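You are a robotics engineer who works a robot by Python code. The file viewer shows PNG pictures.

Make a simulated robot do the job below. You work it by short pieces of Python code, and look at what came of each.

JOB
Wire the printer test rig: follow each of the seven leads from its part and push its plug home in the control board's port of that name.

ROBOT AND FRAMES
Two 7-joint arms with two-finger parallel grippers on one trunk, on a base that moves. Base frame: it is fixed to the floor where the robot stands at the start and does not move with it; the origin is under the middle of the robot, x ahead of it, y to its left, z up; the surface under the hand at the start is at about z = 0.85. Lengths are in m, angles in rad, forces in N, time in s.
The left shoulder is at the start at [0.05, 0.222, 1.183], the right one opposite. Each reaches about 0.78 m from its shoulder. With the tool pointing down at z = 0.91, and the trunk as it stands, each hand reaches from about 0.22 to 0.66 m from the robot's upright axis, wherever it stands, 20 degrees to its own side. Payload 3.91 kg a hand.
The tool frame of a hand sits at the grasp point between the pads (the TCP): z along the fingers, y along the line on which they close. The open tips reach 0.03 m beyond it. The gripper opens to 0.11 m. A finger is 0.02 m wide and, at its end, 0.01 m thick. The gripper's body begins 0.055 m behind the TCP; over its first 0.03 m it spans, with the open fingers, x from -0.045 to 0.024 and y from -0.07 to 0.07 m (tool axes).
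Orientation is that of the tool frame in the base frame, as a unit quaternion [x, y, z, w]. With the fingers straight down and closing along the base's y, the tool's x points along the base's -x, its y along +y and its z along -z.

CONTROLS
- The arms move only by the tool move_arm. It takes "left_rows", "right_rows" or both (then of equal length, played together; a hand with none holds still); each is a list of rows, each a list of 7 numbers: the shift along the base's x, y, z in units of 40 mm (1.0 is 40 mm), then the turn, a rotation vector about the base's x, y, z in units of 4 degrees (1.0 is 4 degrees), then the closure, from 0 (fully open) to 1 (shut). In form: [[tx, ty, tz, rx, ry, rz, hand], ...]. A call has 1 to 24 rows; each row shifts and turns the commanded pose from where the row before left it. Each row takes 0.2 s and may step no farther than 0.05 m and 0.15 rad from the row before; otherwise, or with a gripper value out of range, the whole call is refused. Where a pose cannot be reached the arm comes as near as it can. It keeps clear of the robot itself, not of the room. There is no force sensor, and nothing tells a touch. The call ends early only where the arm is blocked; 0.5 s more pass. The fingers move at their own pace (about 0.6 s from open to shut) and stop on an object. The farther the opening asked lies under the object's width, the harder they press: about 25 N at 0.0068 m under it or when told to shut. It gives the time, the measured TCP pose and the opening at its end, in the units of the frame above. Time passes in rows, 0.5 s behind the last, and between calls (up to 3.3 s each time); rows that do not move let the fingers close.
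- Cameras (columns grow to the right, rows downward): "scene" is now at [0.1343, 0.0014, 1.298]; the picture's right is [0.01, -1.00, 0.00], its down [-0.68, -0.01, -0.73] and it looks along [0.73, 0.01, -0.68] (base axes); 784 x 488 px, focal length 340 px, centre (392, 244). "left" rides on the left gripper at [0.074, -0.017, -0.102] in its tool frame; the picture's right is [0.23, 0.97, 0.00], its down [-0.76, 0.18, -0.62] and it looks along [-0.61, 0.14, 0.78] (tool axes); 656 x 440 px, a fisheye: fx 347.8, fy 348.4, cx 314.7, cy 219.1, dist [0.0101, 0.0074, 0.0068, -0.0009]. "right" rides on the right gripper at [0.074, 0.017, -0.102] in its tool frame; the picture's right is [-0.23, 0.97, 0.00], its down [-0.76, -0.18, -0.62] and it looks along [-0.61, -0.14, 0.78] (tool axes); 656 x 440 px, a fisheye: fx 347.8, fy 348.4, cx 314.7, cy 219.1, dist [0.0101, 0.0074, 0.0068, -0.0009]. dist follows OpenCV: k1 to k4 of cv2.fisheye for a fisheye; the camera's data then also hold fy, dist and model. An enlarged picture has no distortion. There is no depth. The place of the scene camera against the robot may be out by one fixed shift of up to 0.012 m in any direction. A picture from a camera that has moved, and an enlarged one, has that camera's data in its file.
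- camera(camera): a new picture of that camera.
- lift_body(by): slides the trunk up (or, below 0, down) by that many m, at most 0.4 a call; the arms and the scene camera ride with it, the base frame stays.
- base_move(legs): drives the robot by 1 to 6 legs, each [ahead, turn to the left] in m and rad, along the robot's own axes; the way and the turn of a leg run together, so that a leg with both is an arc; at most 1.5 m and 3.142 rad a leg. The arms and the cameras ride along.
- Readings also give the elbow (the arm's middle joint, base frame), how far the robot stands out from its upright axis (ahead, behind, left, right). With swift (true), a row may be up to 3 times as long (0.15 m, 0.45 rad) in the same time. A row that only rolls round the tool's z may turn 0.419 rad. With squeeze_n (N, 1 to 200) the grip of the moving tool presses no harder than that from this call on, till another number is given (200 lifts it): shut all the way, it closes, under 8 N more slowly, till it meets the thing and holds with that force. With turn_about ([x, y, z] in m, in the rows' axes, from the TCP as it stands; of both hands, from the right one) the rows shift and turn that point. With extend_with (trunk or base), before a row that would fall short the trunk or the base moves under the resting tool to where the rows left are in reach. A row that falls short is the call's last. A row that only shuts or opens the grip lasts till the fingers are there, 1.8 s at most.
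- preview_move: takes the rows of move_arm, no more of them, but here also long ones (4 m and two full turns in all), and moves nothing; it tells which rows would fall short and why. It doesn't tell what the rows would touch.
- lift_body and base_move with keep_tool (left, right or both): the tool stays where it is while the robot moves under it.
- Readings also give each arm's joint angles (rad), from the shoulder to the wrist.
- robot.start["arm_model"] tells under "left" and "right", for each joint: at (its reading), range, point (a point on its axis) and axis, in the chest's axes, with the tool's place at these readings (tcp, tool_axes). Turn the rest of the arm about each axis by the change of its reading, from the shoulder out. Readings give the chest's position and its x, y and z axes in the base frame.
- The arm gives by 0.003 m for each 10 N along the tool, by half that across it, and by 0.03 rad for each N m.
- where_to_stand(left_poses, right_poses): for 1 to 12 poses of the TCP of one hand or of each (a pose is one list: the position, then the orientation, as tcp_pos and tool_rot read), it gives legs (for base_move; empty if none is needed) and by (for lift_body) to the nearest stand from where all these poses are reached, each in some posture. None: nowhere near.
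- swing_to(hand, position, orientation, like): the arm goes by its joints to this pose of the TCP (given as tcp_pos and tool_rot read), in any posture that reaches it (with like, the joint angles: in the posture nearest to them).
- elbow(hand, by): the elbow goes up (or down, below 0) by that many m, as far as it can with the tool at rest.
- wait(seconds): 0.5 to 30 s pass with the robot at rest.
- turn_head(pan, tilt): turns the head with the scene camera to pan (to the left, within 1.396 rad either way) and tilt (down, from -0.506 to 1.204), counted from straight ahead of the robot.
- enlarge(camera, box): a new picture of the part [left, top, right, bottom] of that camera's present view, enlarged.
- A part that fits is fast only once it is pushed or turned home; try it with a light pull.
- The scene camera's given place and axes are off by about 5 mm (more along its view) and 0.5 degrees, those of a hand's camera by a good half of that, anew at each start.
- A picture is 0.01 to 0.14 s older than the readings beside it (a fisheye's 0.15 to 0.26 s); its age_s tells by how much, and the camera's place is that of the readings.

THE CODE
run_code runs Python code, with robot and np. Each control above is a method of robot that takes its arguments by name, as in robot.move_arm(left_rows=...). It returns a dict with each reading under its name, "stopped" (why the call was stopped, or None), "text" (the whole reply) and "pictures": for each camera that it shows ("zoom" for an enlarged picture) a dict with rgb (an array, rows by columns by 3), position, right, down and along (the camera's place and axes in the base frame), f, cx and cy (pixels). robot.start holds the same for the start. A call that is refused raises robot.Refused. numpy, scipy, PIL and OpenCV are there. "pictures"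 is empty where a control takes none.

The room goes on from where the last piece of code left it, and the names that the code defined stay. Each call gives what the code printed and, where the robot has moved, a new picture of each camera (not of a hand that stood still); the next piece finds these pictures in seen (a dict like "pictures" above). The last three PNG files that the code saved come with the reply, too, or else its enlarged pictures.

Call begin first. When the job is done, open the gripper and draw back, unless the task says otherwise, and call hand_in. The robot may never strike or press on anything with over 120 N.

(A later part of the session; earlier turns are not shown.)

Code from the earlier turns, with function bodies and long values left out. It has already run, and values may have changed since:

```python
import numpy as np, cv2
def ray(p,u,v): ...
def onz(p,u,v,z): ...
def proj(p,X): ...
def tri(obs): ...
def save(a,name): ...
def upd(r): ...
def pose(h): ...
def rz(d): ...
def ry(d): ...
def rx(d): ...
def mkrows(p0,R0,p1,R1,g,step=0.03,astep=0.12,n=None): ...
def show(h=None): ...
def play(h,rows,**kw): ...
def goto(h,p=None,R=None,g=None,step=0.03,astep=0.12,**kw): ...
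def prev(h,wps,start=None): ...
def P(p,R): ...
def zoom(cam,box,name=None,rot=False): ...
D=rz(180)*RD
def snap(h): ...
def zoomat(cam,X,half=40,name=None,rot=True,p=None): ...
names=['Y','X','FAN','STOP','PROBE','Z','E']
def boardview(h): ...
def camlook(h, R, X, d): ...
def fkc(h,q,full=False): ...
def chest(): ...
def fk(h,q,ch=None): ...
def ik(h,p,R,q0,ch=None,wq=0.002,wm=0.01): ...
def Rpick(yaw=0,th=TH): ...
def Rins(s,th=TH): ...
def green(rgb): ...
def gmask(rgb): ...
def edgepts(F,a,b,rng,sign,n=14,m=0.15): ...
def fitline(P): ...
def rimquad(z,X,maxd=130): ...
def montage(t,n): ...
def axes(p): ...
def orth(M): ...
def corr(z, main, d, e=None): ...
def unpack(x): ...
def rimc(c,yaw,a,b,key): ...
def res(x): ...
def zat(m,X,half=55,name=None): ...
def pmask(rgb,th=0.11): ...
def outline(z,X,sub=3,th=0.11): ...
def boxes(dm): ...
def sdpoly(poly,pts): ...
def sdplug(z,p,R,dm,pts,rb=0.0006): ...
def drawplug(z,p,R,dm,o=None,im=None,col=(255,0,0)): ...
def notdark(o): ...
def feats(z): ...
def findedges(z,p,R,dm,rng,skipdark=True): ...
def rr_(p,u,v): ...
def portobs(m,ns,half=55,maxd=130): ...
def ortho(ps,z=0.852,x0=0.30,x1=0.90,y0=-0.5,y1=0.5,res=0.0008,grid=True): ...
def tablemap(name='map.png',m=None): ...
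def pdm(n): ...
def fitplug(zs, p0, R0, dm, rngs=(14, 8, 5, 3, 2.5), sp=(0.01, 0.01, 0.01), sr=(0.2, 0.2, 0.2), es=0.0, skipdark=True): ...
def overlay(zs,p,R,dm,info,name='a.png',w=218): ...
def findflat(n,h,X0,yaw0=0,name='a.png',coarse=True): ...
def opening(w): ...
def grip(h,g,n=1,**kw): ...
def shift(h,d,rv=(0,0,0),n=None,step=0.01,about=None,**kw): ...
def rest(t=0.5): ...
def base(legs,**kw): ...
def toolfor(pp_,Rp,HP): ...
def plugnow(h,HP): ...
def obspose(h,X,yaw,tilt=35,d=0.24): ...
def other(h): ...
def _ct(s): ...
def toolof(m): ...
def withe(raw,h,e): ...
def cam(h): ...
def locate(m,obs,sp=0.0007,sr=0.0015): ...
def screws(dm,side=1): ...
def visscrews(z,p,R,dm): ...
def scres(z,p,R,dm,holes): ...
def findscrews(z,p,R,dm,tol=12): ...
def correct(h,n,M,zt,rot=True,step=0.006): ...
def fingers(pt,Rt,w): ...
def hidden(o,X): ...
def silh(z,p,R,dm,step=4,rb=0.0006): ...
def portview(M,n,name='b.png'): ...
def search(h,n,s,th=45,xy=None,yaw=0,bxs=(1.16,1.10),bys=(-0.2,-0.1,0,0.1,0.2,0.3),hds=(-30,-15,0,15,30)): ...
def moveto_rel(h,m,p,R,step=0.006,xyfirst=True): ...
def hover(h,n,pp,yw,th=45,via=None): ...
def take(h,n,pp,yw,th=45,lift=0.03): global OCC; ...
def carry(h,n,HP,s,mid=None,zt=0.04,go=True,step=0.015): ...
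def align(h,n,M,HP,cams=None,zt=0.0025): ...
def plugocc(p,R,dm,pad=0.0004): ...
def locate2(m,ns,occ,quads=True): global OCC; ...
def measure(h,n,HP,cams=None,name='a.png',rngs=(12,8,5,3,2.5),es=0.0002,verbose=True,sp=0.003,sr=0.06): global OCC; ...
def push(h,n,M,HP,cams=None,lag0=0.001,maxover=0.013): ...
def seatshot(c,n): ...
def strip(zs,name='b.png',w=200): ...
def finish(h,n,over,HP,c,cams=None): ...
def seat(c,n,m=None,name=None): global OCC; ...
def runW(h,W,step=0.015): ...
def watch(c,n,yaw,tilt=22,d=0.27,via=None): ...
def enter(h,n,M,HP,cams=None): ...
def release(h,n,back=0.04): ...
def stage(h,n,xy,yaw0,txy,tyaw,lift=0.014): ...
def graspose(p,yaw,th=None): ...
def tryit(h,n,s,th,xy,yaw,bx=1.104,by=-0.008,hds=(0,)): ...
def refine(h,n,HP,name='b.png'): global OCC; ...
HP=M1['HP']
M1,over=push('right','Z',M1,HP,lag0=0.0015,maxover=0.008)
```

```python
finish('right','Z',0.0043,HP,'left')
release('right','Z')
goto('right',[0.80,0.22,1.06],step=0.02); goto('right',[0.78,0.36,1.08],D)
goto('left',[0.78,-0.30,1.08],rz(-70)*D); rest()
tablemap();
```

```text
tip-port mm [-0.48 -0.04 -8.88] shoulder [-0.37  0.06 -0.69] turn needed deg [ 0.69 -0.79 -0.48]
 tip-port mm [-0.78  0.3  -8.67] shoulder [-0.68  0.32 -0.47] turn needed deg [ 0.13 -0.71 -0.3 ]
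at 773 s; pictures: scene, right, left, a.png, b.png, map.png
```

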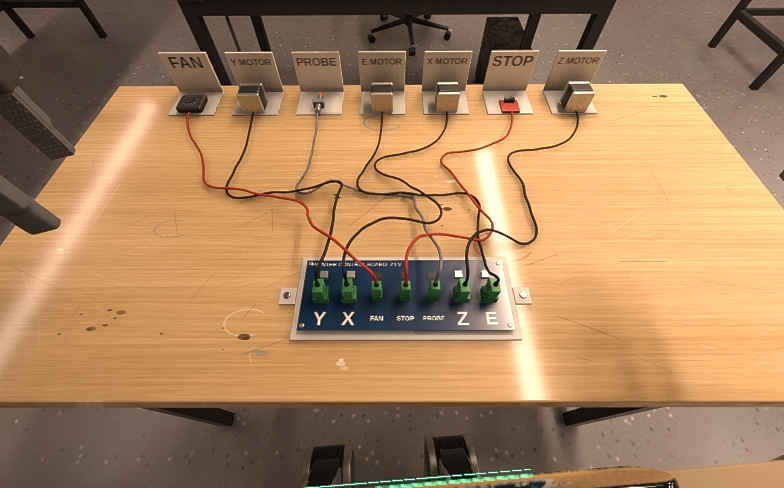

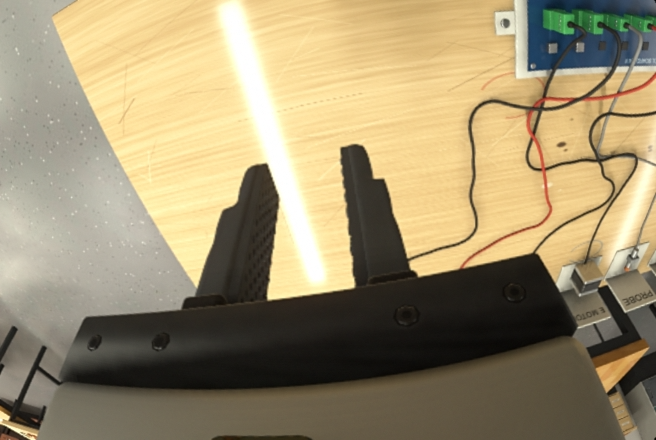

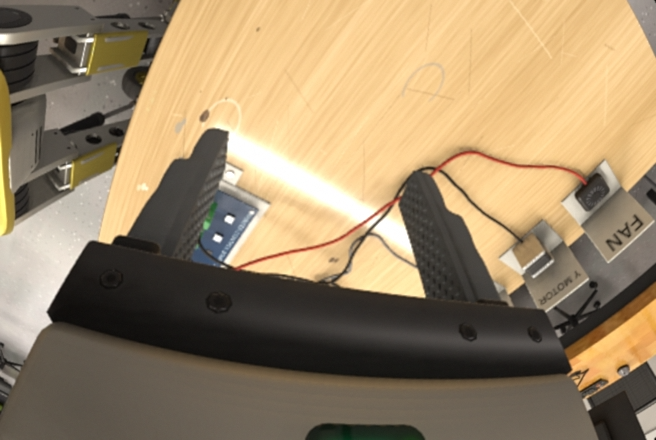

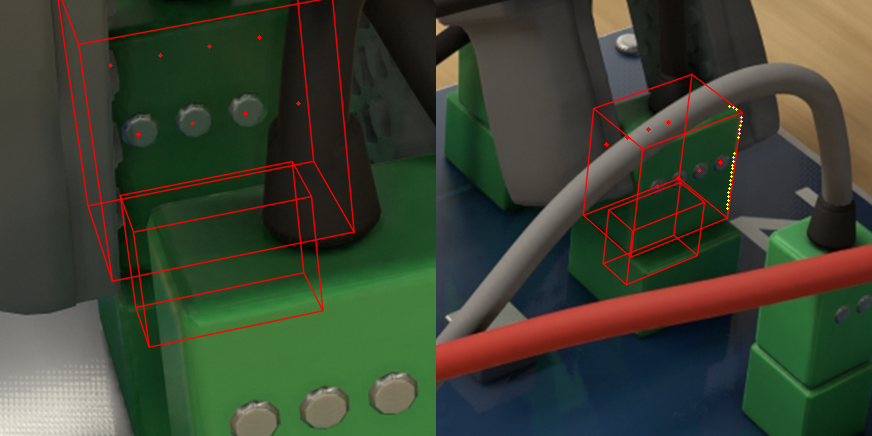

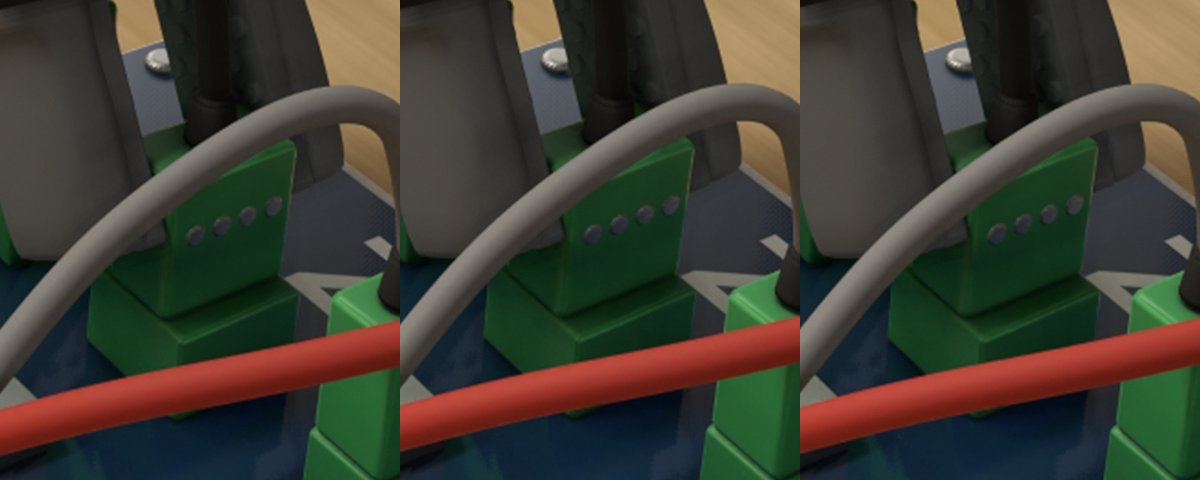

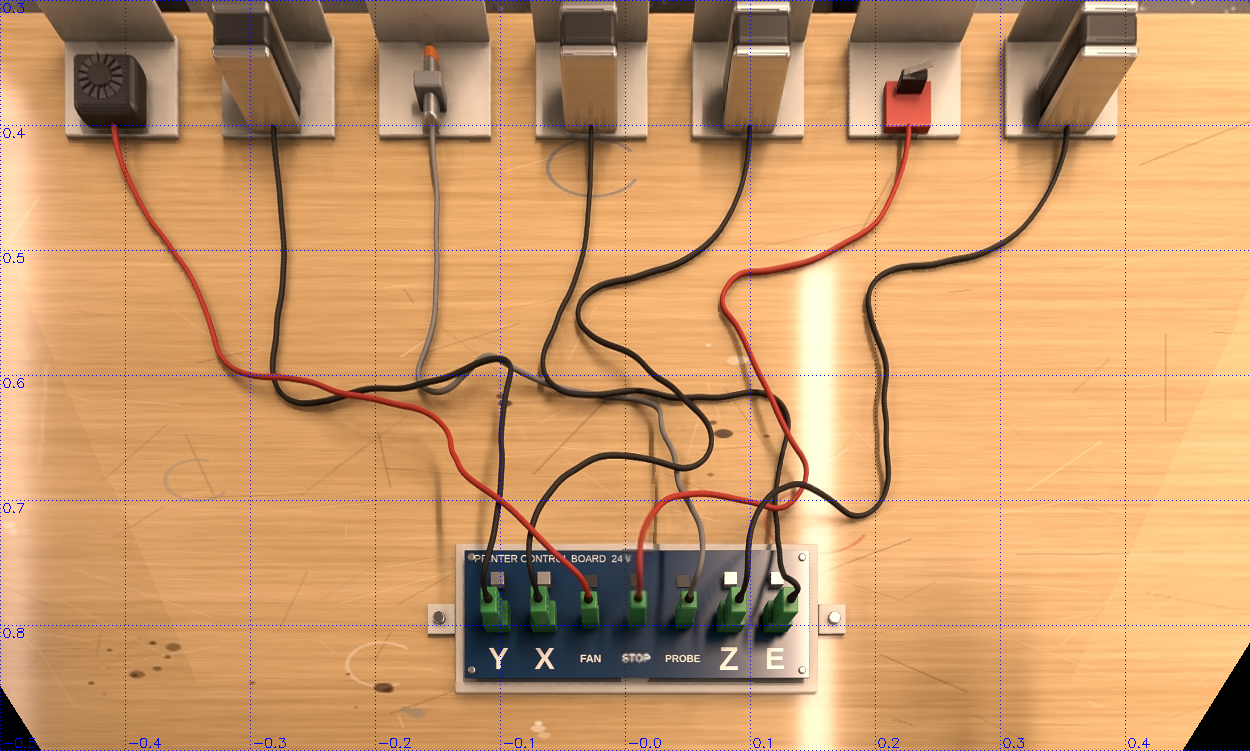

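```python
goto('left',[0.74,-0.30,1.10],D,g=0.0); goto('right',[0.74,0.30,1.10],D,g=0.0)
base([[-0.22,np.radians(-4)]])
upd(robot.turn_head(pan=0,tilt=0.75))
Rv=ry(42)*D
if runW('right',[([0.92,0.15,1.05],ry(20)*D),([0.885,0.025,0.93],Rv)],0.03):
    rest(2.0); m=cam('right'); t=[]
    for y in(-0.081,0.009,0.099):
        z=zat(m,[0.8,y,0.885],78); t.append(z['rgb'][::-1,::-1][100:560])
    save(np.vstack(t),'a.png')
    for n in names: seat('right',n,m)
m=cam('scene'); za=zat(m,[0.33,-0.23,0.91],115); zb=zat(m,[0.33,0.17,0.91],125)
save(np.vstack([za['rgb'][130:400],zb['rgb'][130:400]]),'b.png')
```

```text
base None [1.3195, 0.0027, 3.143]
every row is in reach
Y seat mm [-0.  0. -0.] {'n': [13], 'ns': [0], 'med': 0.08, 'inl': 11}
X seat mm [-0.  0. -0.] {'n': [1], 'ns': [0], 'med': 1.5, 'inl': 0}
FAN seat mm [-0.    0.    0.06] {'n': [9], 'ns': [0], 'med': 0.17, 'inl': 8}
STOP seat mm [-0.   -0.    0.07] {'n': [7], 'ns': [0], 'med': 0.05, 'inl': 6}
PROBE seat mm [-0.    0.    0.37] {'n': [9], 'ns': [0], 'med': 0.11, 'inl': 6}
Z seat mm [0.  0.  0.3] {'n': [12], 'ns': [0], 'med': 0.17, 'inl': 9}
E seat mm [-0.   -0.    0.06] {'n': [2], 'ns': [0], 'med': 0.53, 'inl': 2}
at 786 s; pictures: scene, right, left, a.png, b.png
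```

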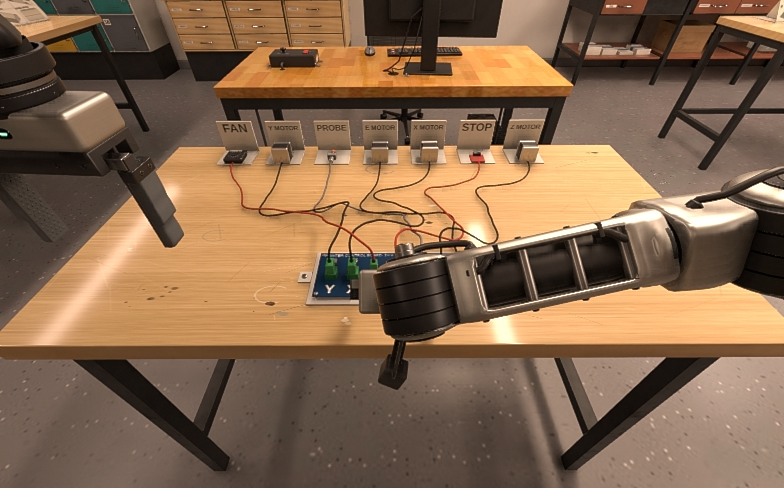

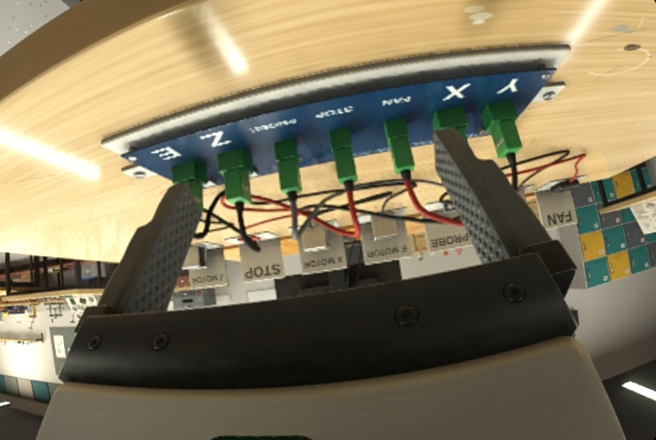

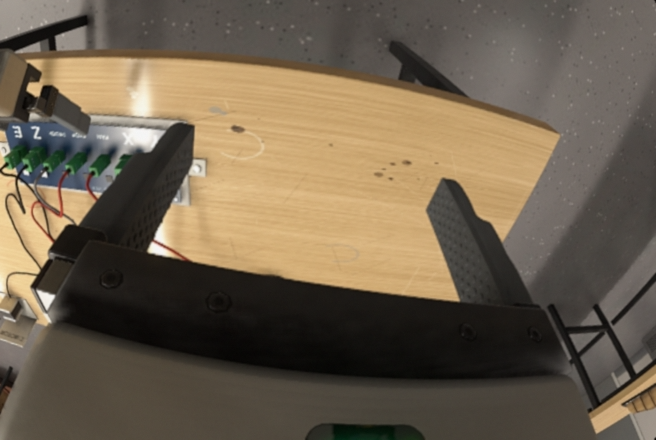

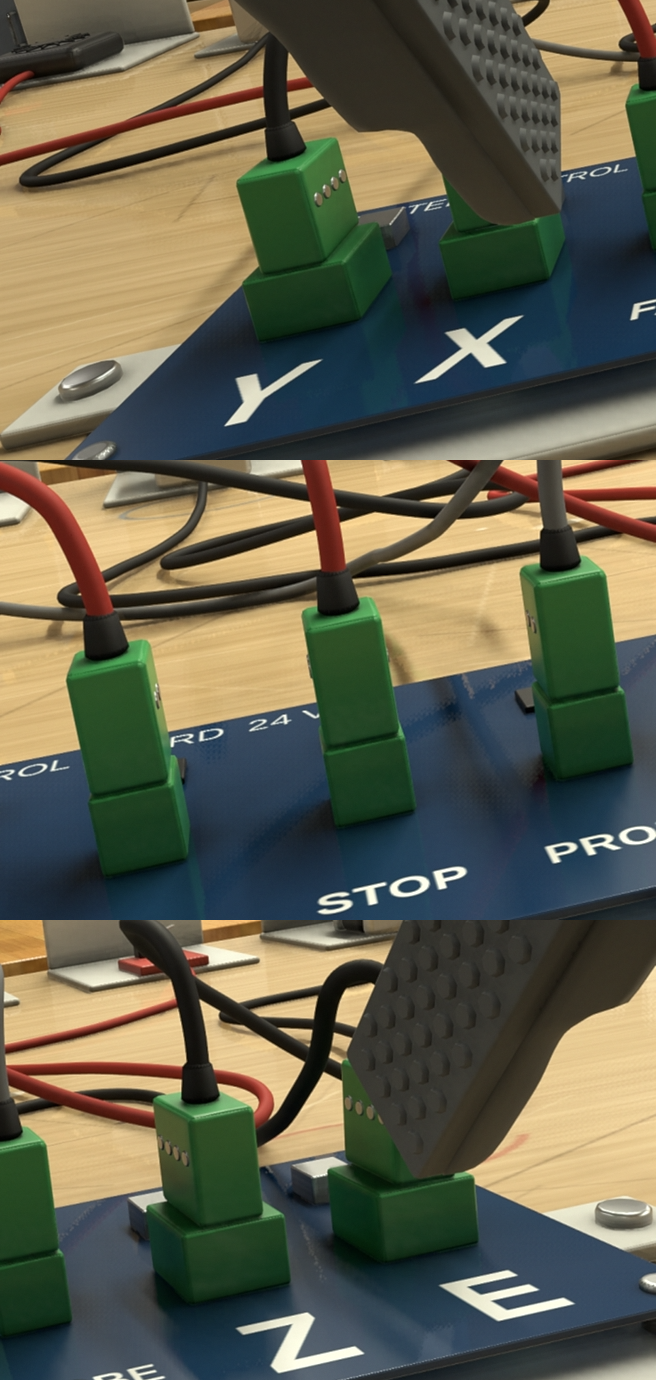

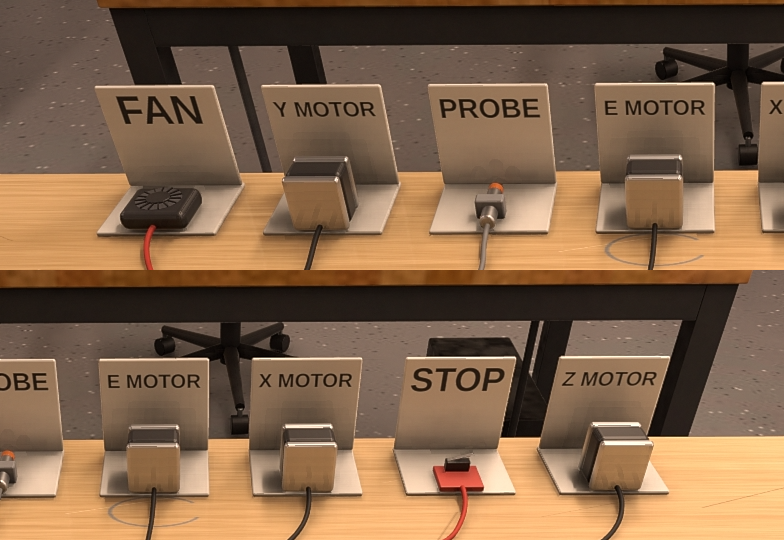

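```python
shift('right',[0.0,0,0.035],step=0.012); rest(10.0); m=cam('right'); t=[]
for y in(-0.081,0.009,0.099):
    z=zat(m,[0.8,y,0.885],72); t.append(z['rgb'][::-1,::-1][130:530])
save(np.vstack(t),'a.png')
runW('right',[([0.93,0.15,1.06],ry(20)*D),([0.96,0.30,1.10],D)],0.03); rest(2.0); show()
```

```text
every row is in reach
left p [ 0.9382 -0.2662  1.1003] z [ 0.0001  0.002  -1.    ] y [-0.07   -0.9975 -0.002 ] w 0.1099 q [ 2.17  1.09 -1.91  1.99  1.9  -1.64  0.8 ] elb [1.1371, -0.4736, 1.2634]
right p [0.9565 0.2999 1.1018] z [ 0.     0.002 -1.   ] y [-0.002 -1.    -0.002] w 0.1102 q [ 1.64  1.2  -1.26  2.04  1.77 -1.89  0.88] elb [1.1469, 0.4972, 1.1987]
at 802 s; pictures: scene, right, a.png
```

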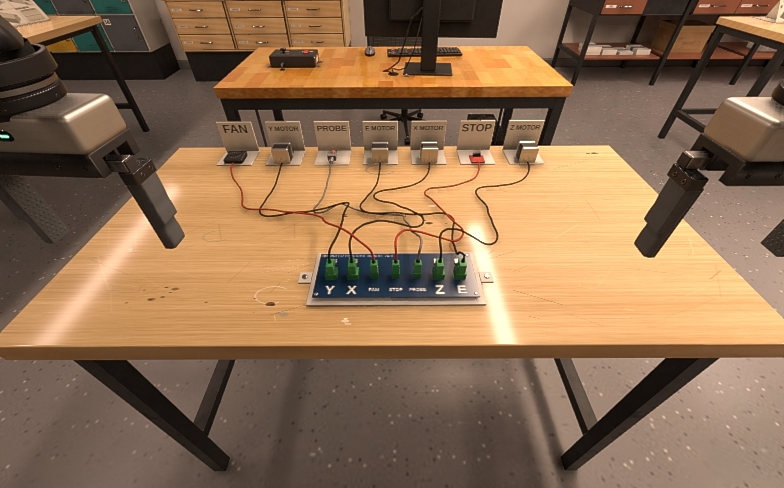

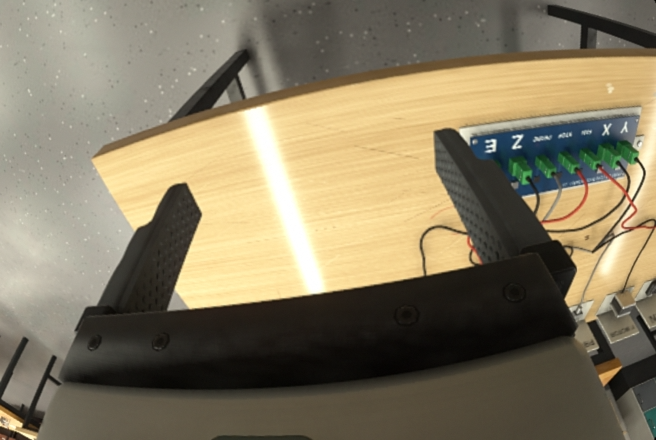

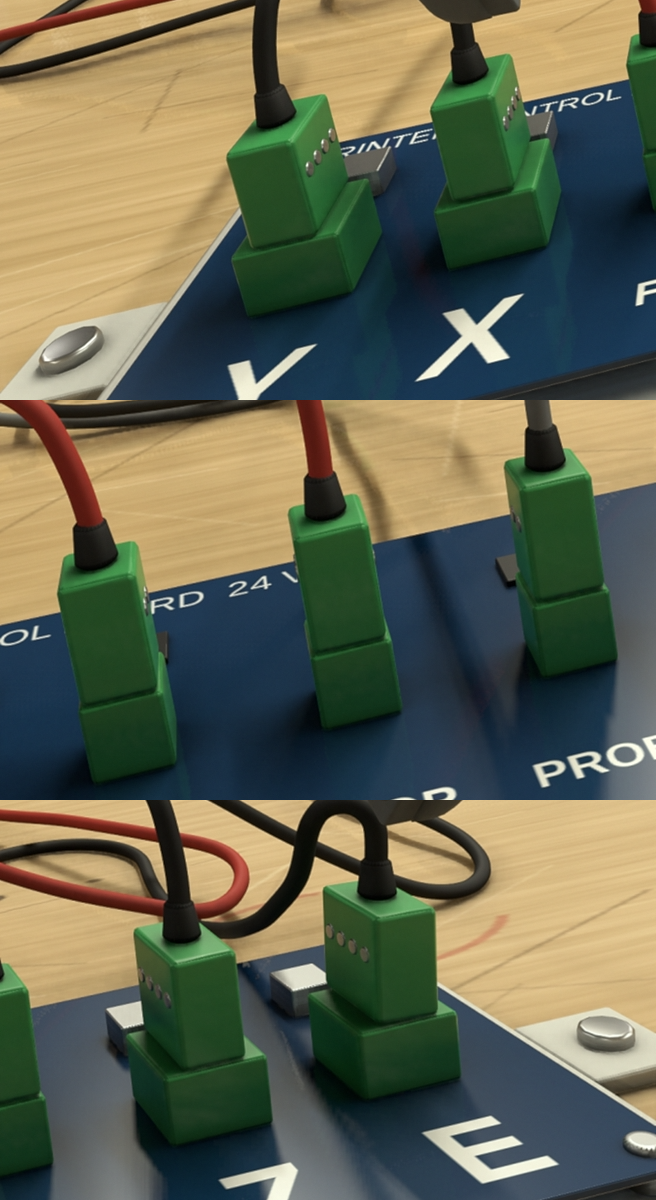

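```python
r = robot.camera(camera="scene")
print(r["text"])
from PIL import Image
Image.fromarray(r["pictures"]["scene"]["rgb"]).save("final_scene.png")
z = robot.enlarge(camera="scene", box=[220, 130, 560, 400])
Image.fromarray(z["pictures"]["zoom"]["rgb"]).save("final_zoom.png")
```

```text
taken
at 802 s; pictures: final_scene.png, final_zoom.png
```

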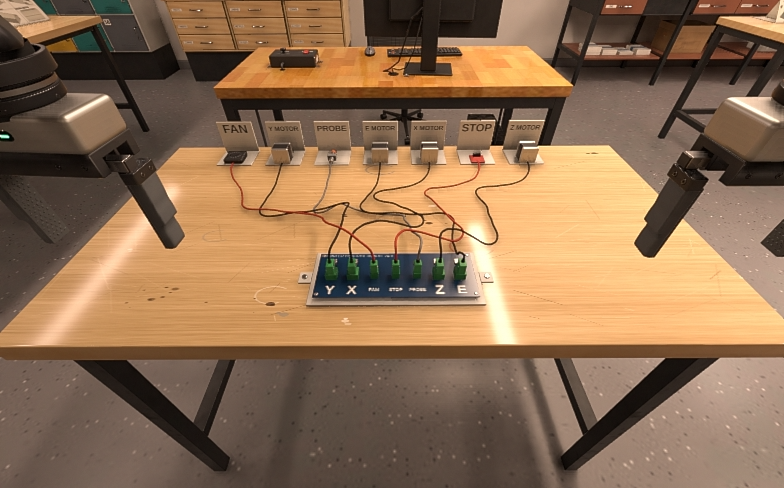

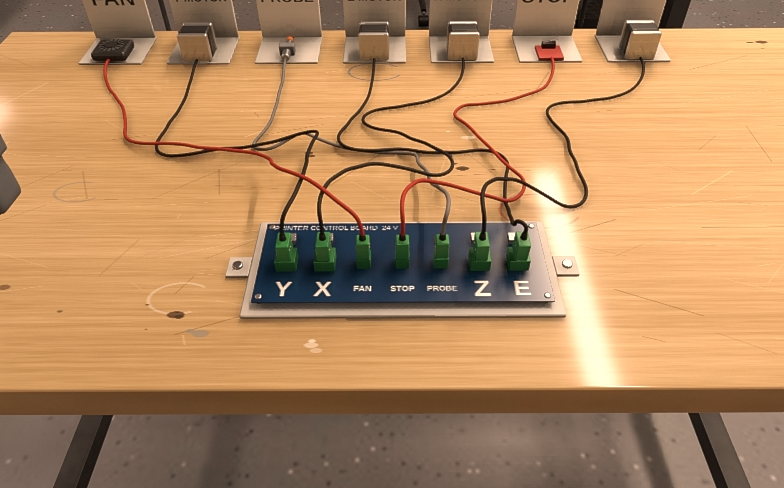

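Request:
hand_in()

```text
Handed in.
```

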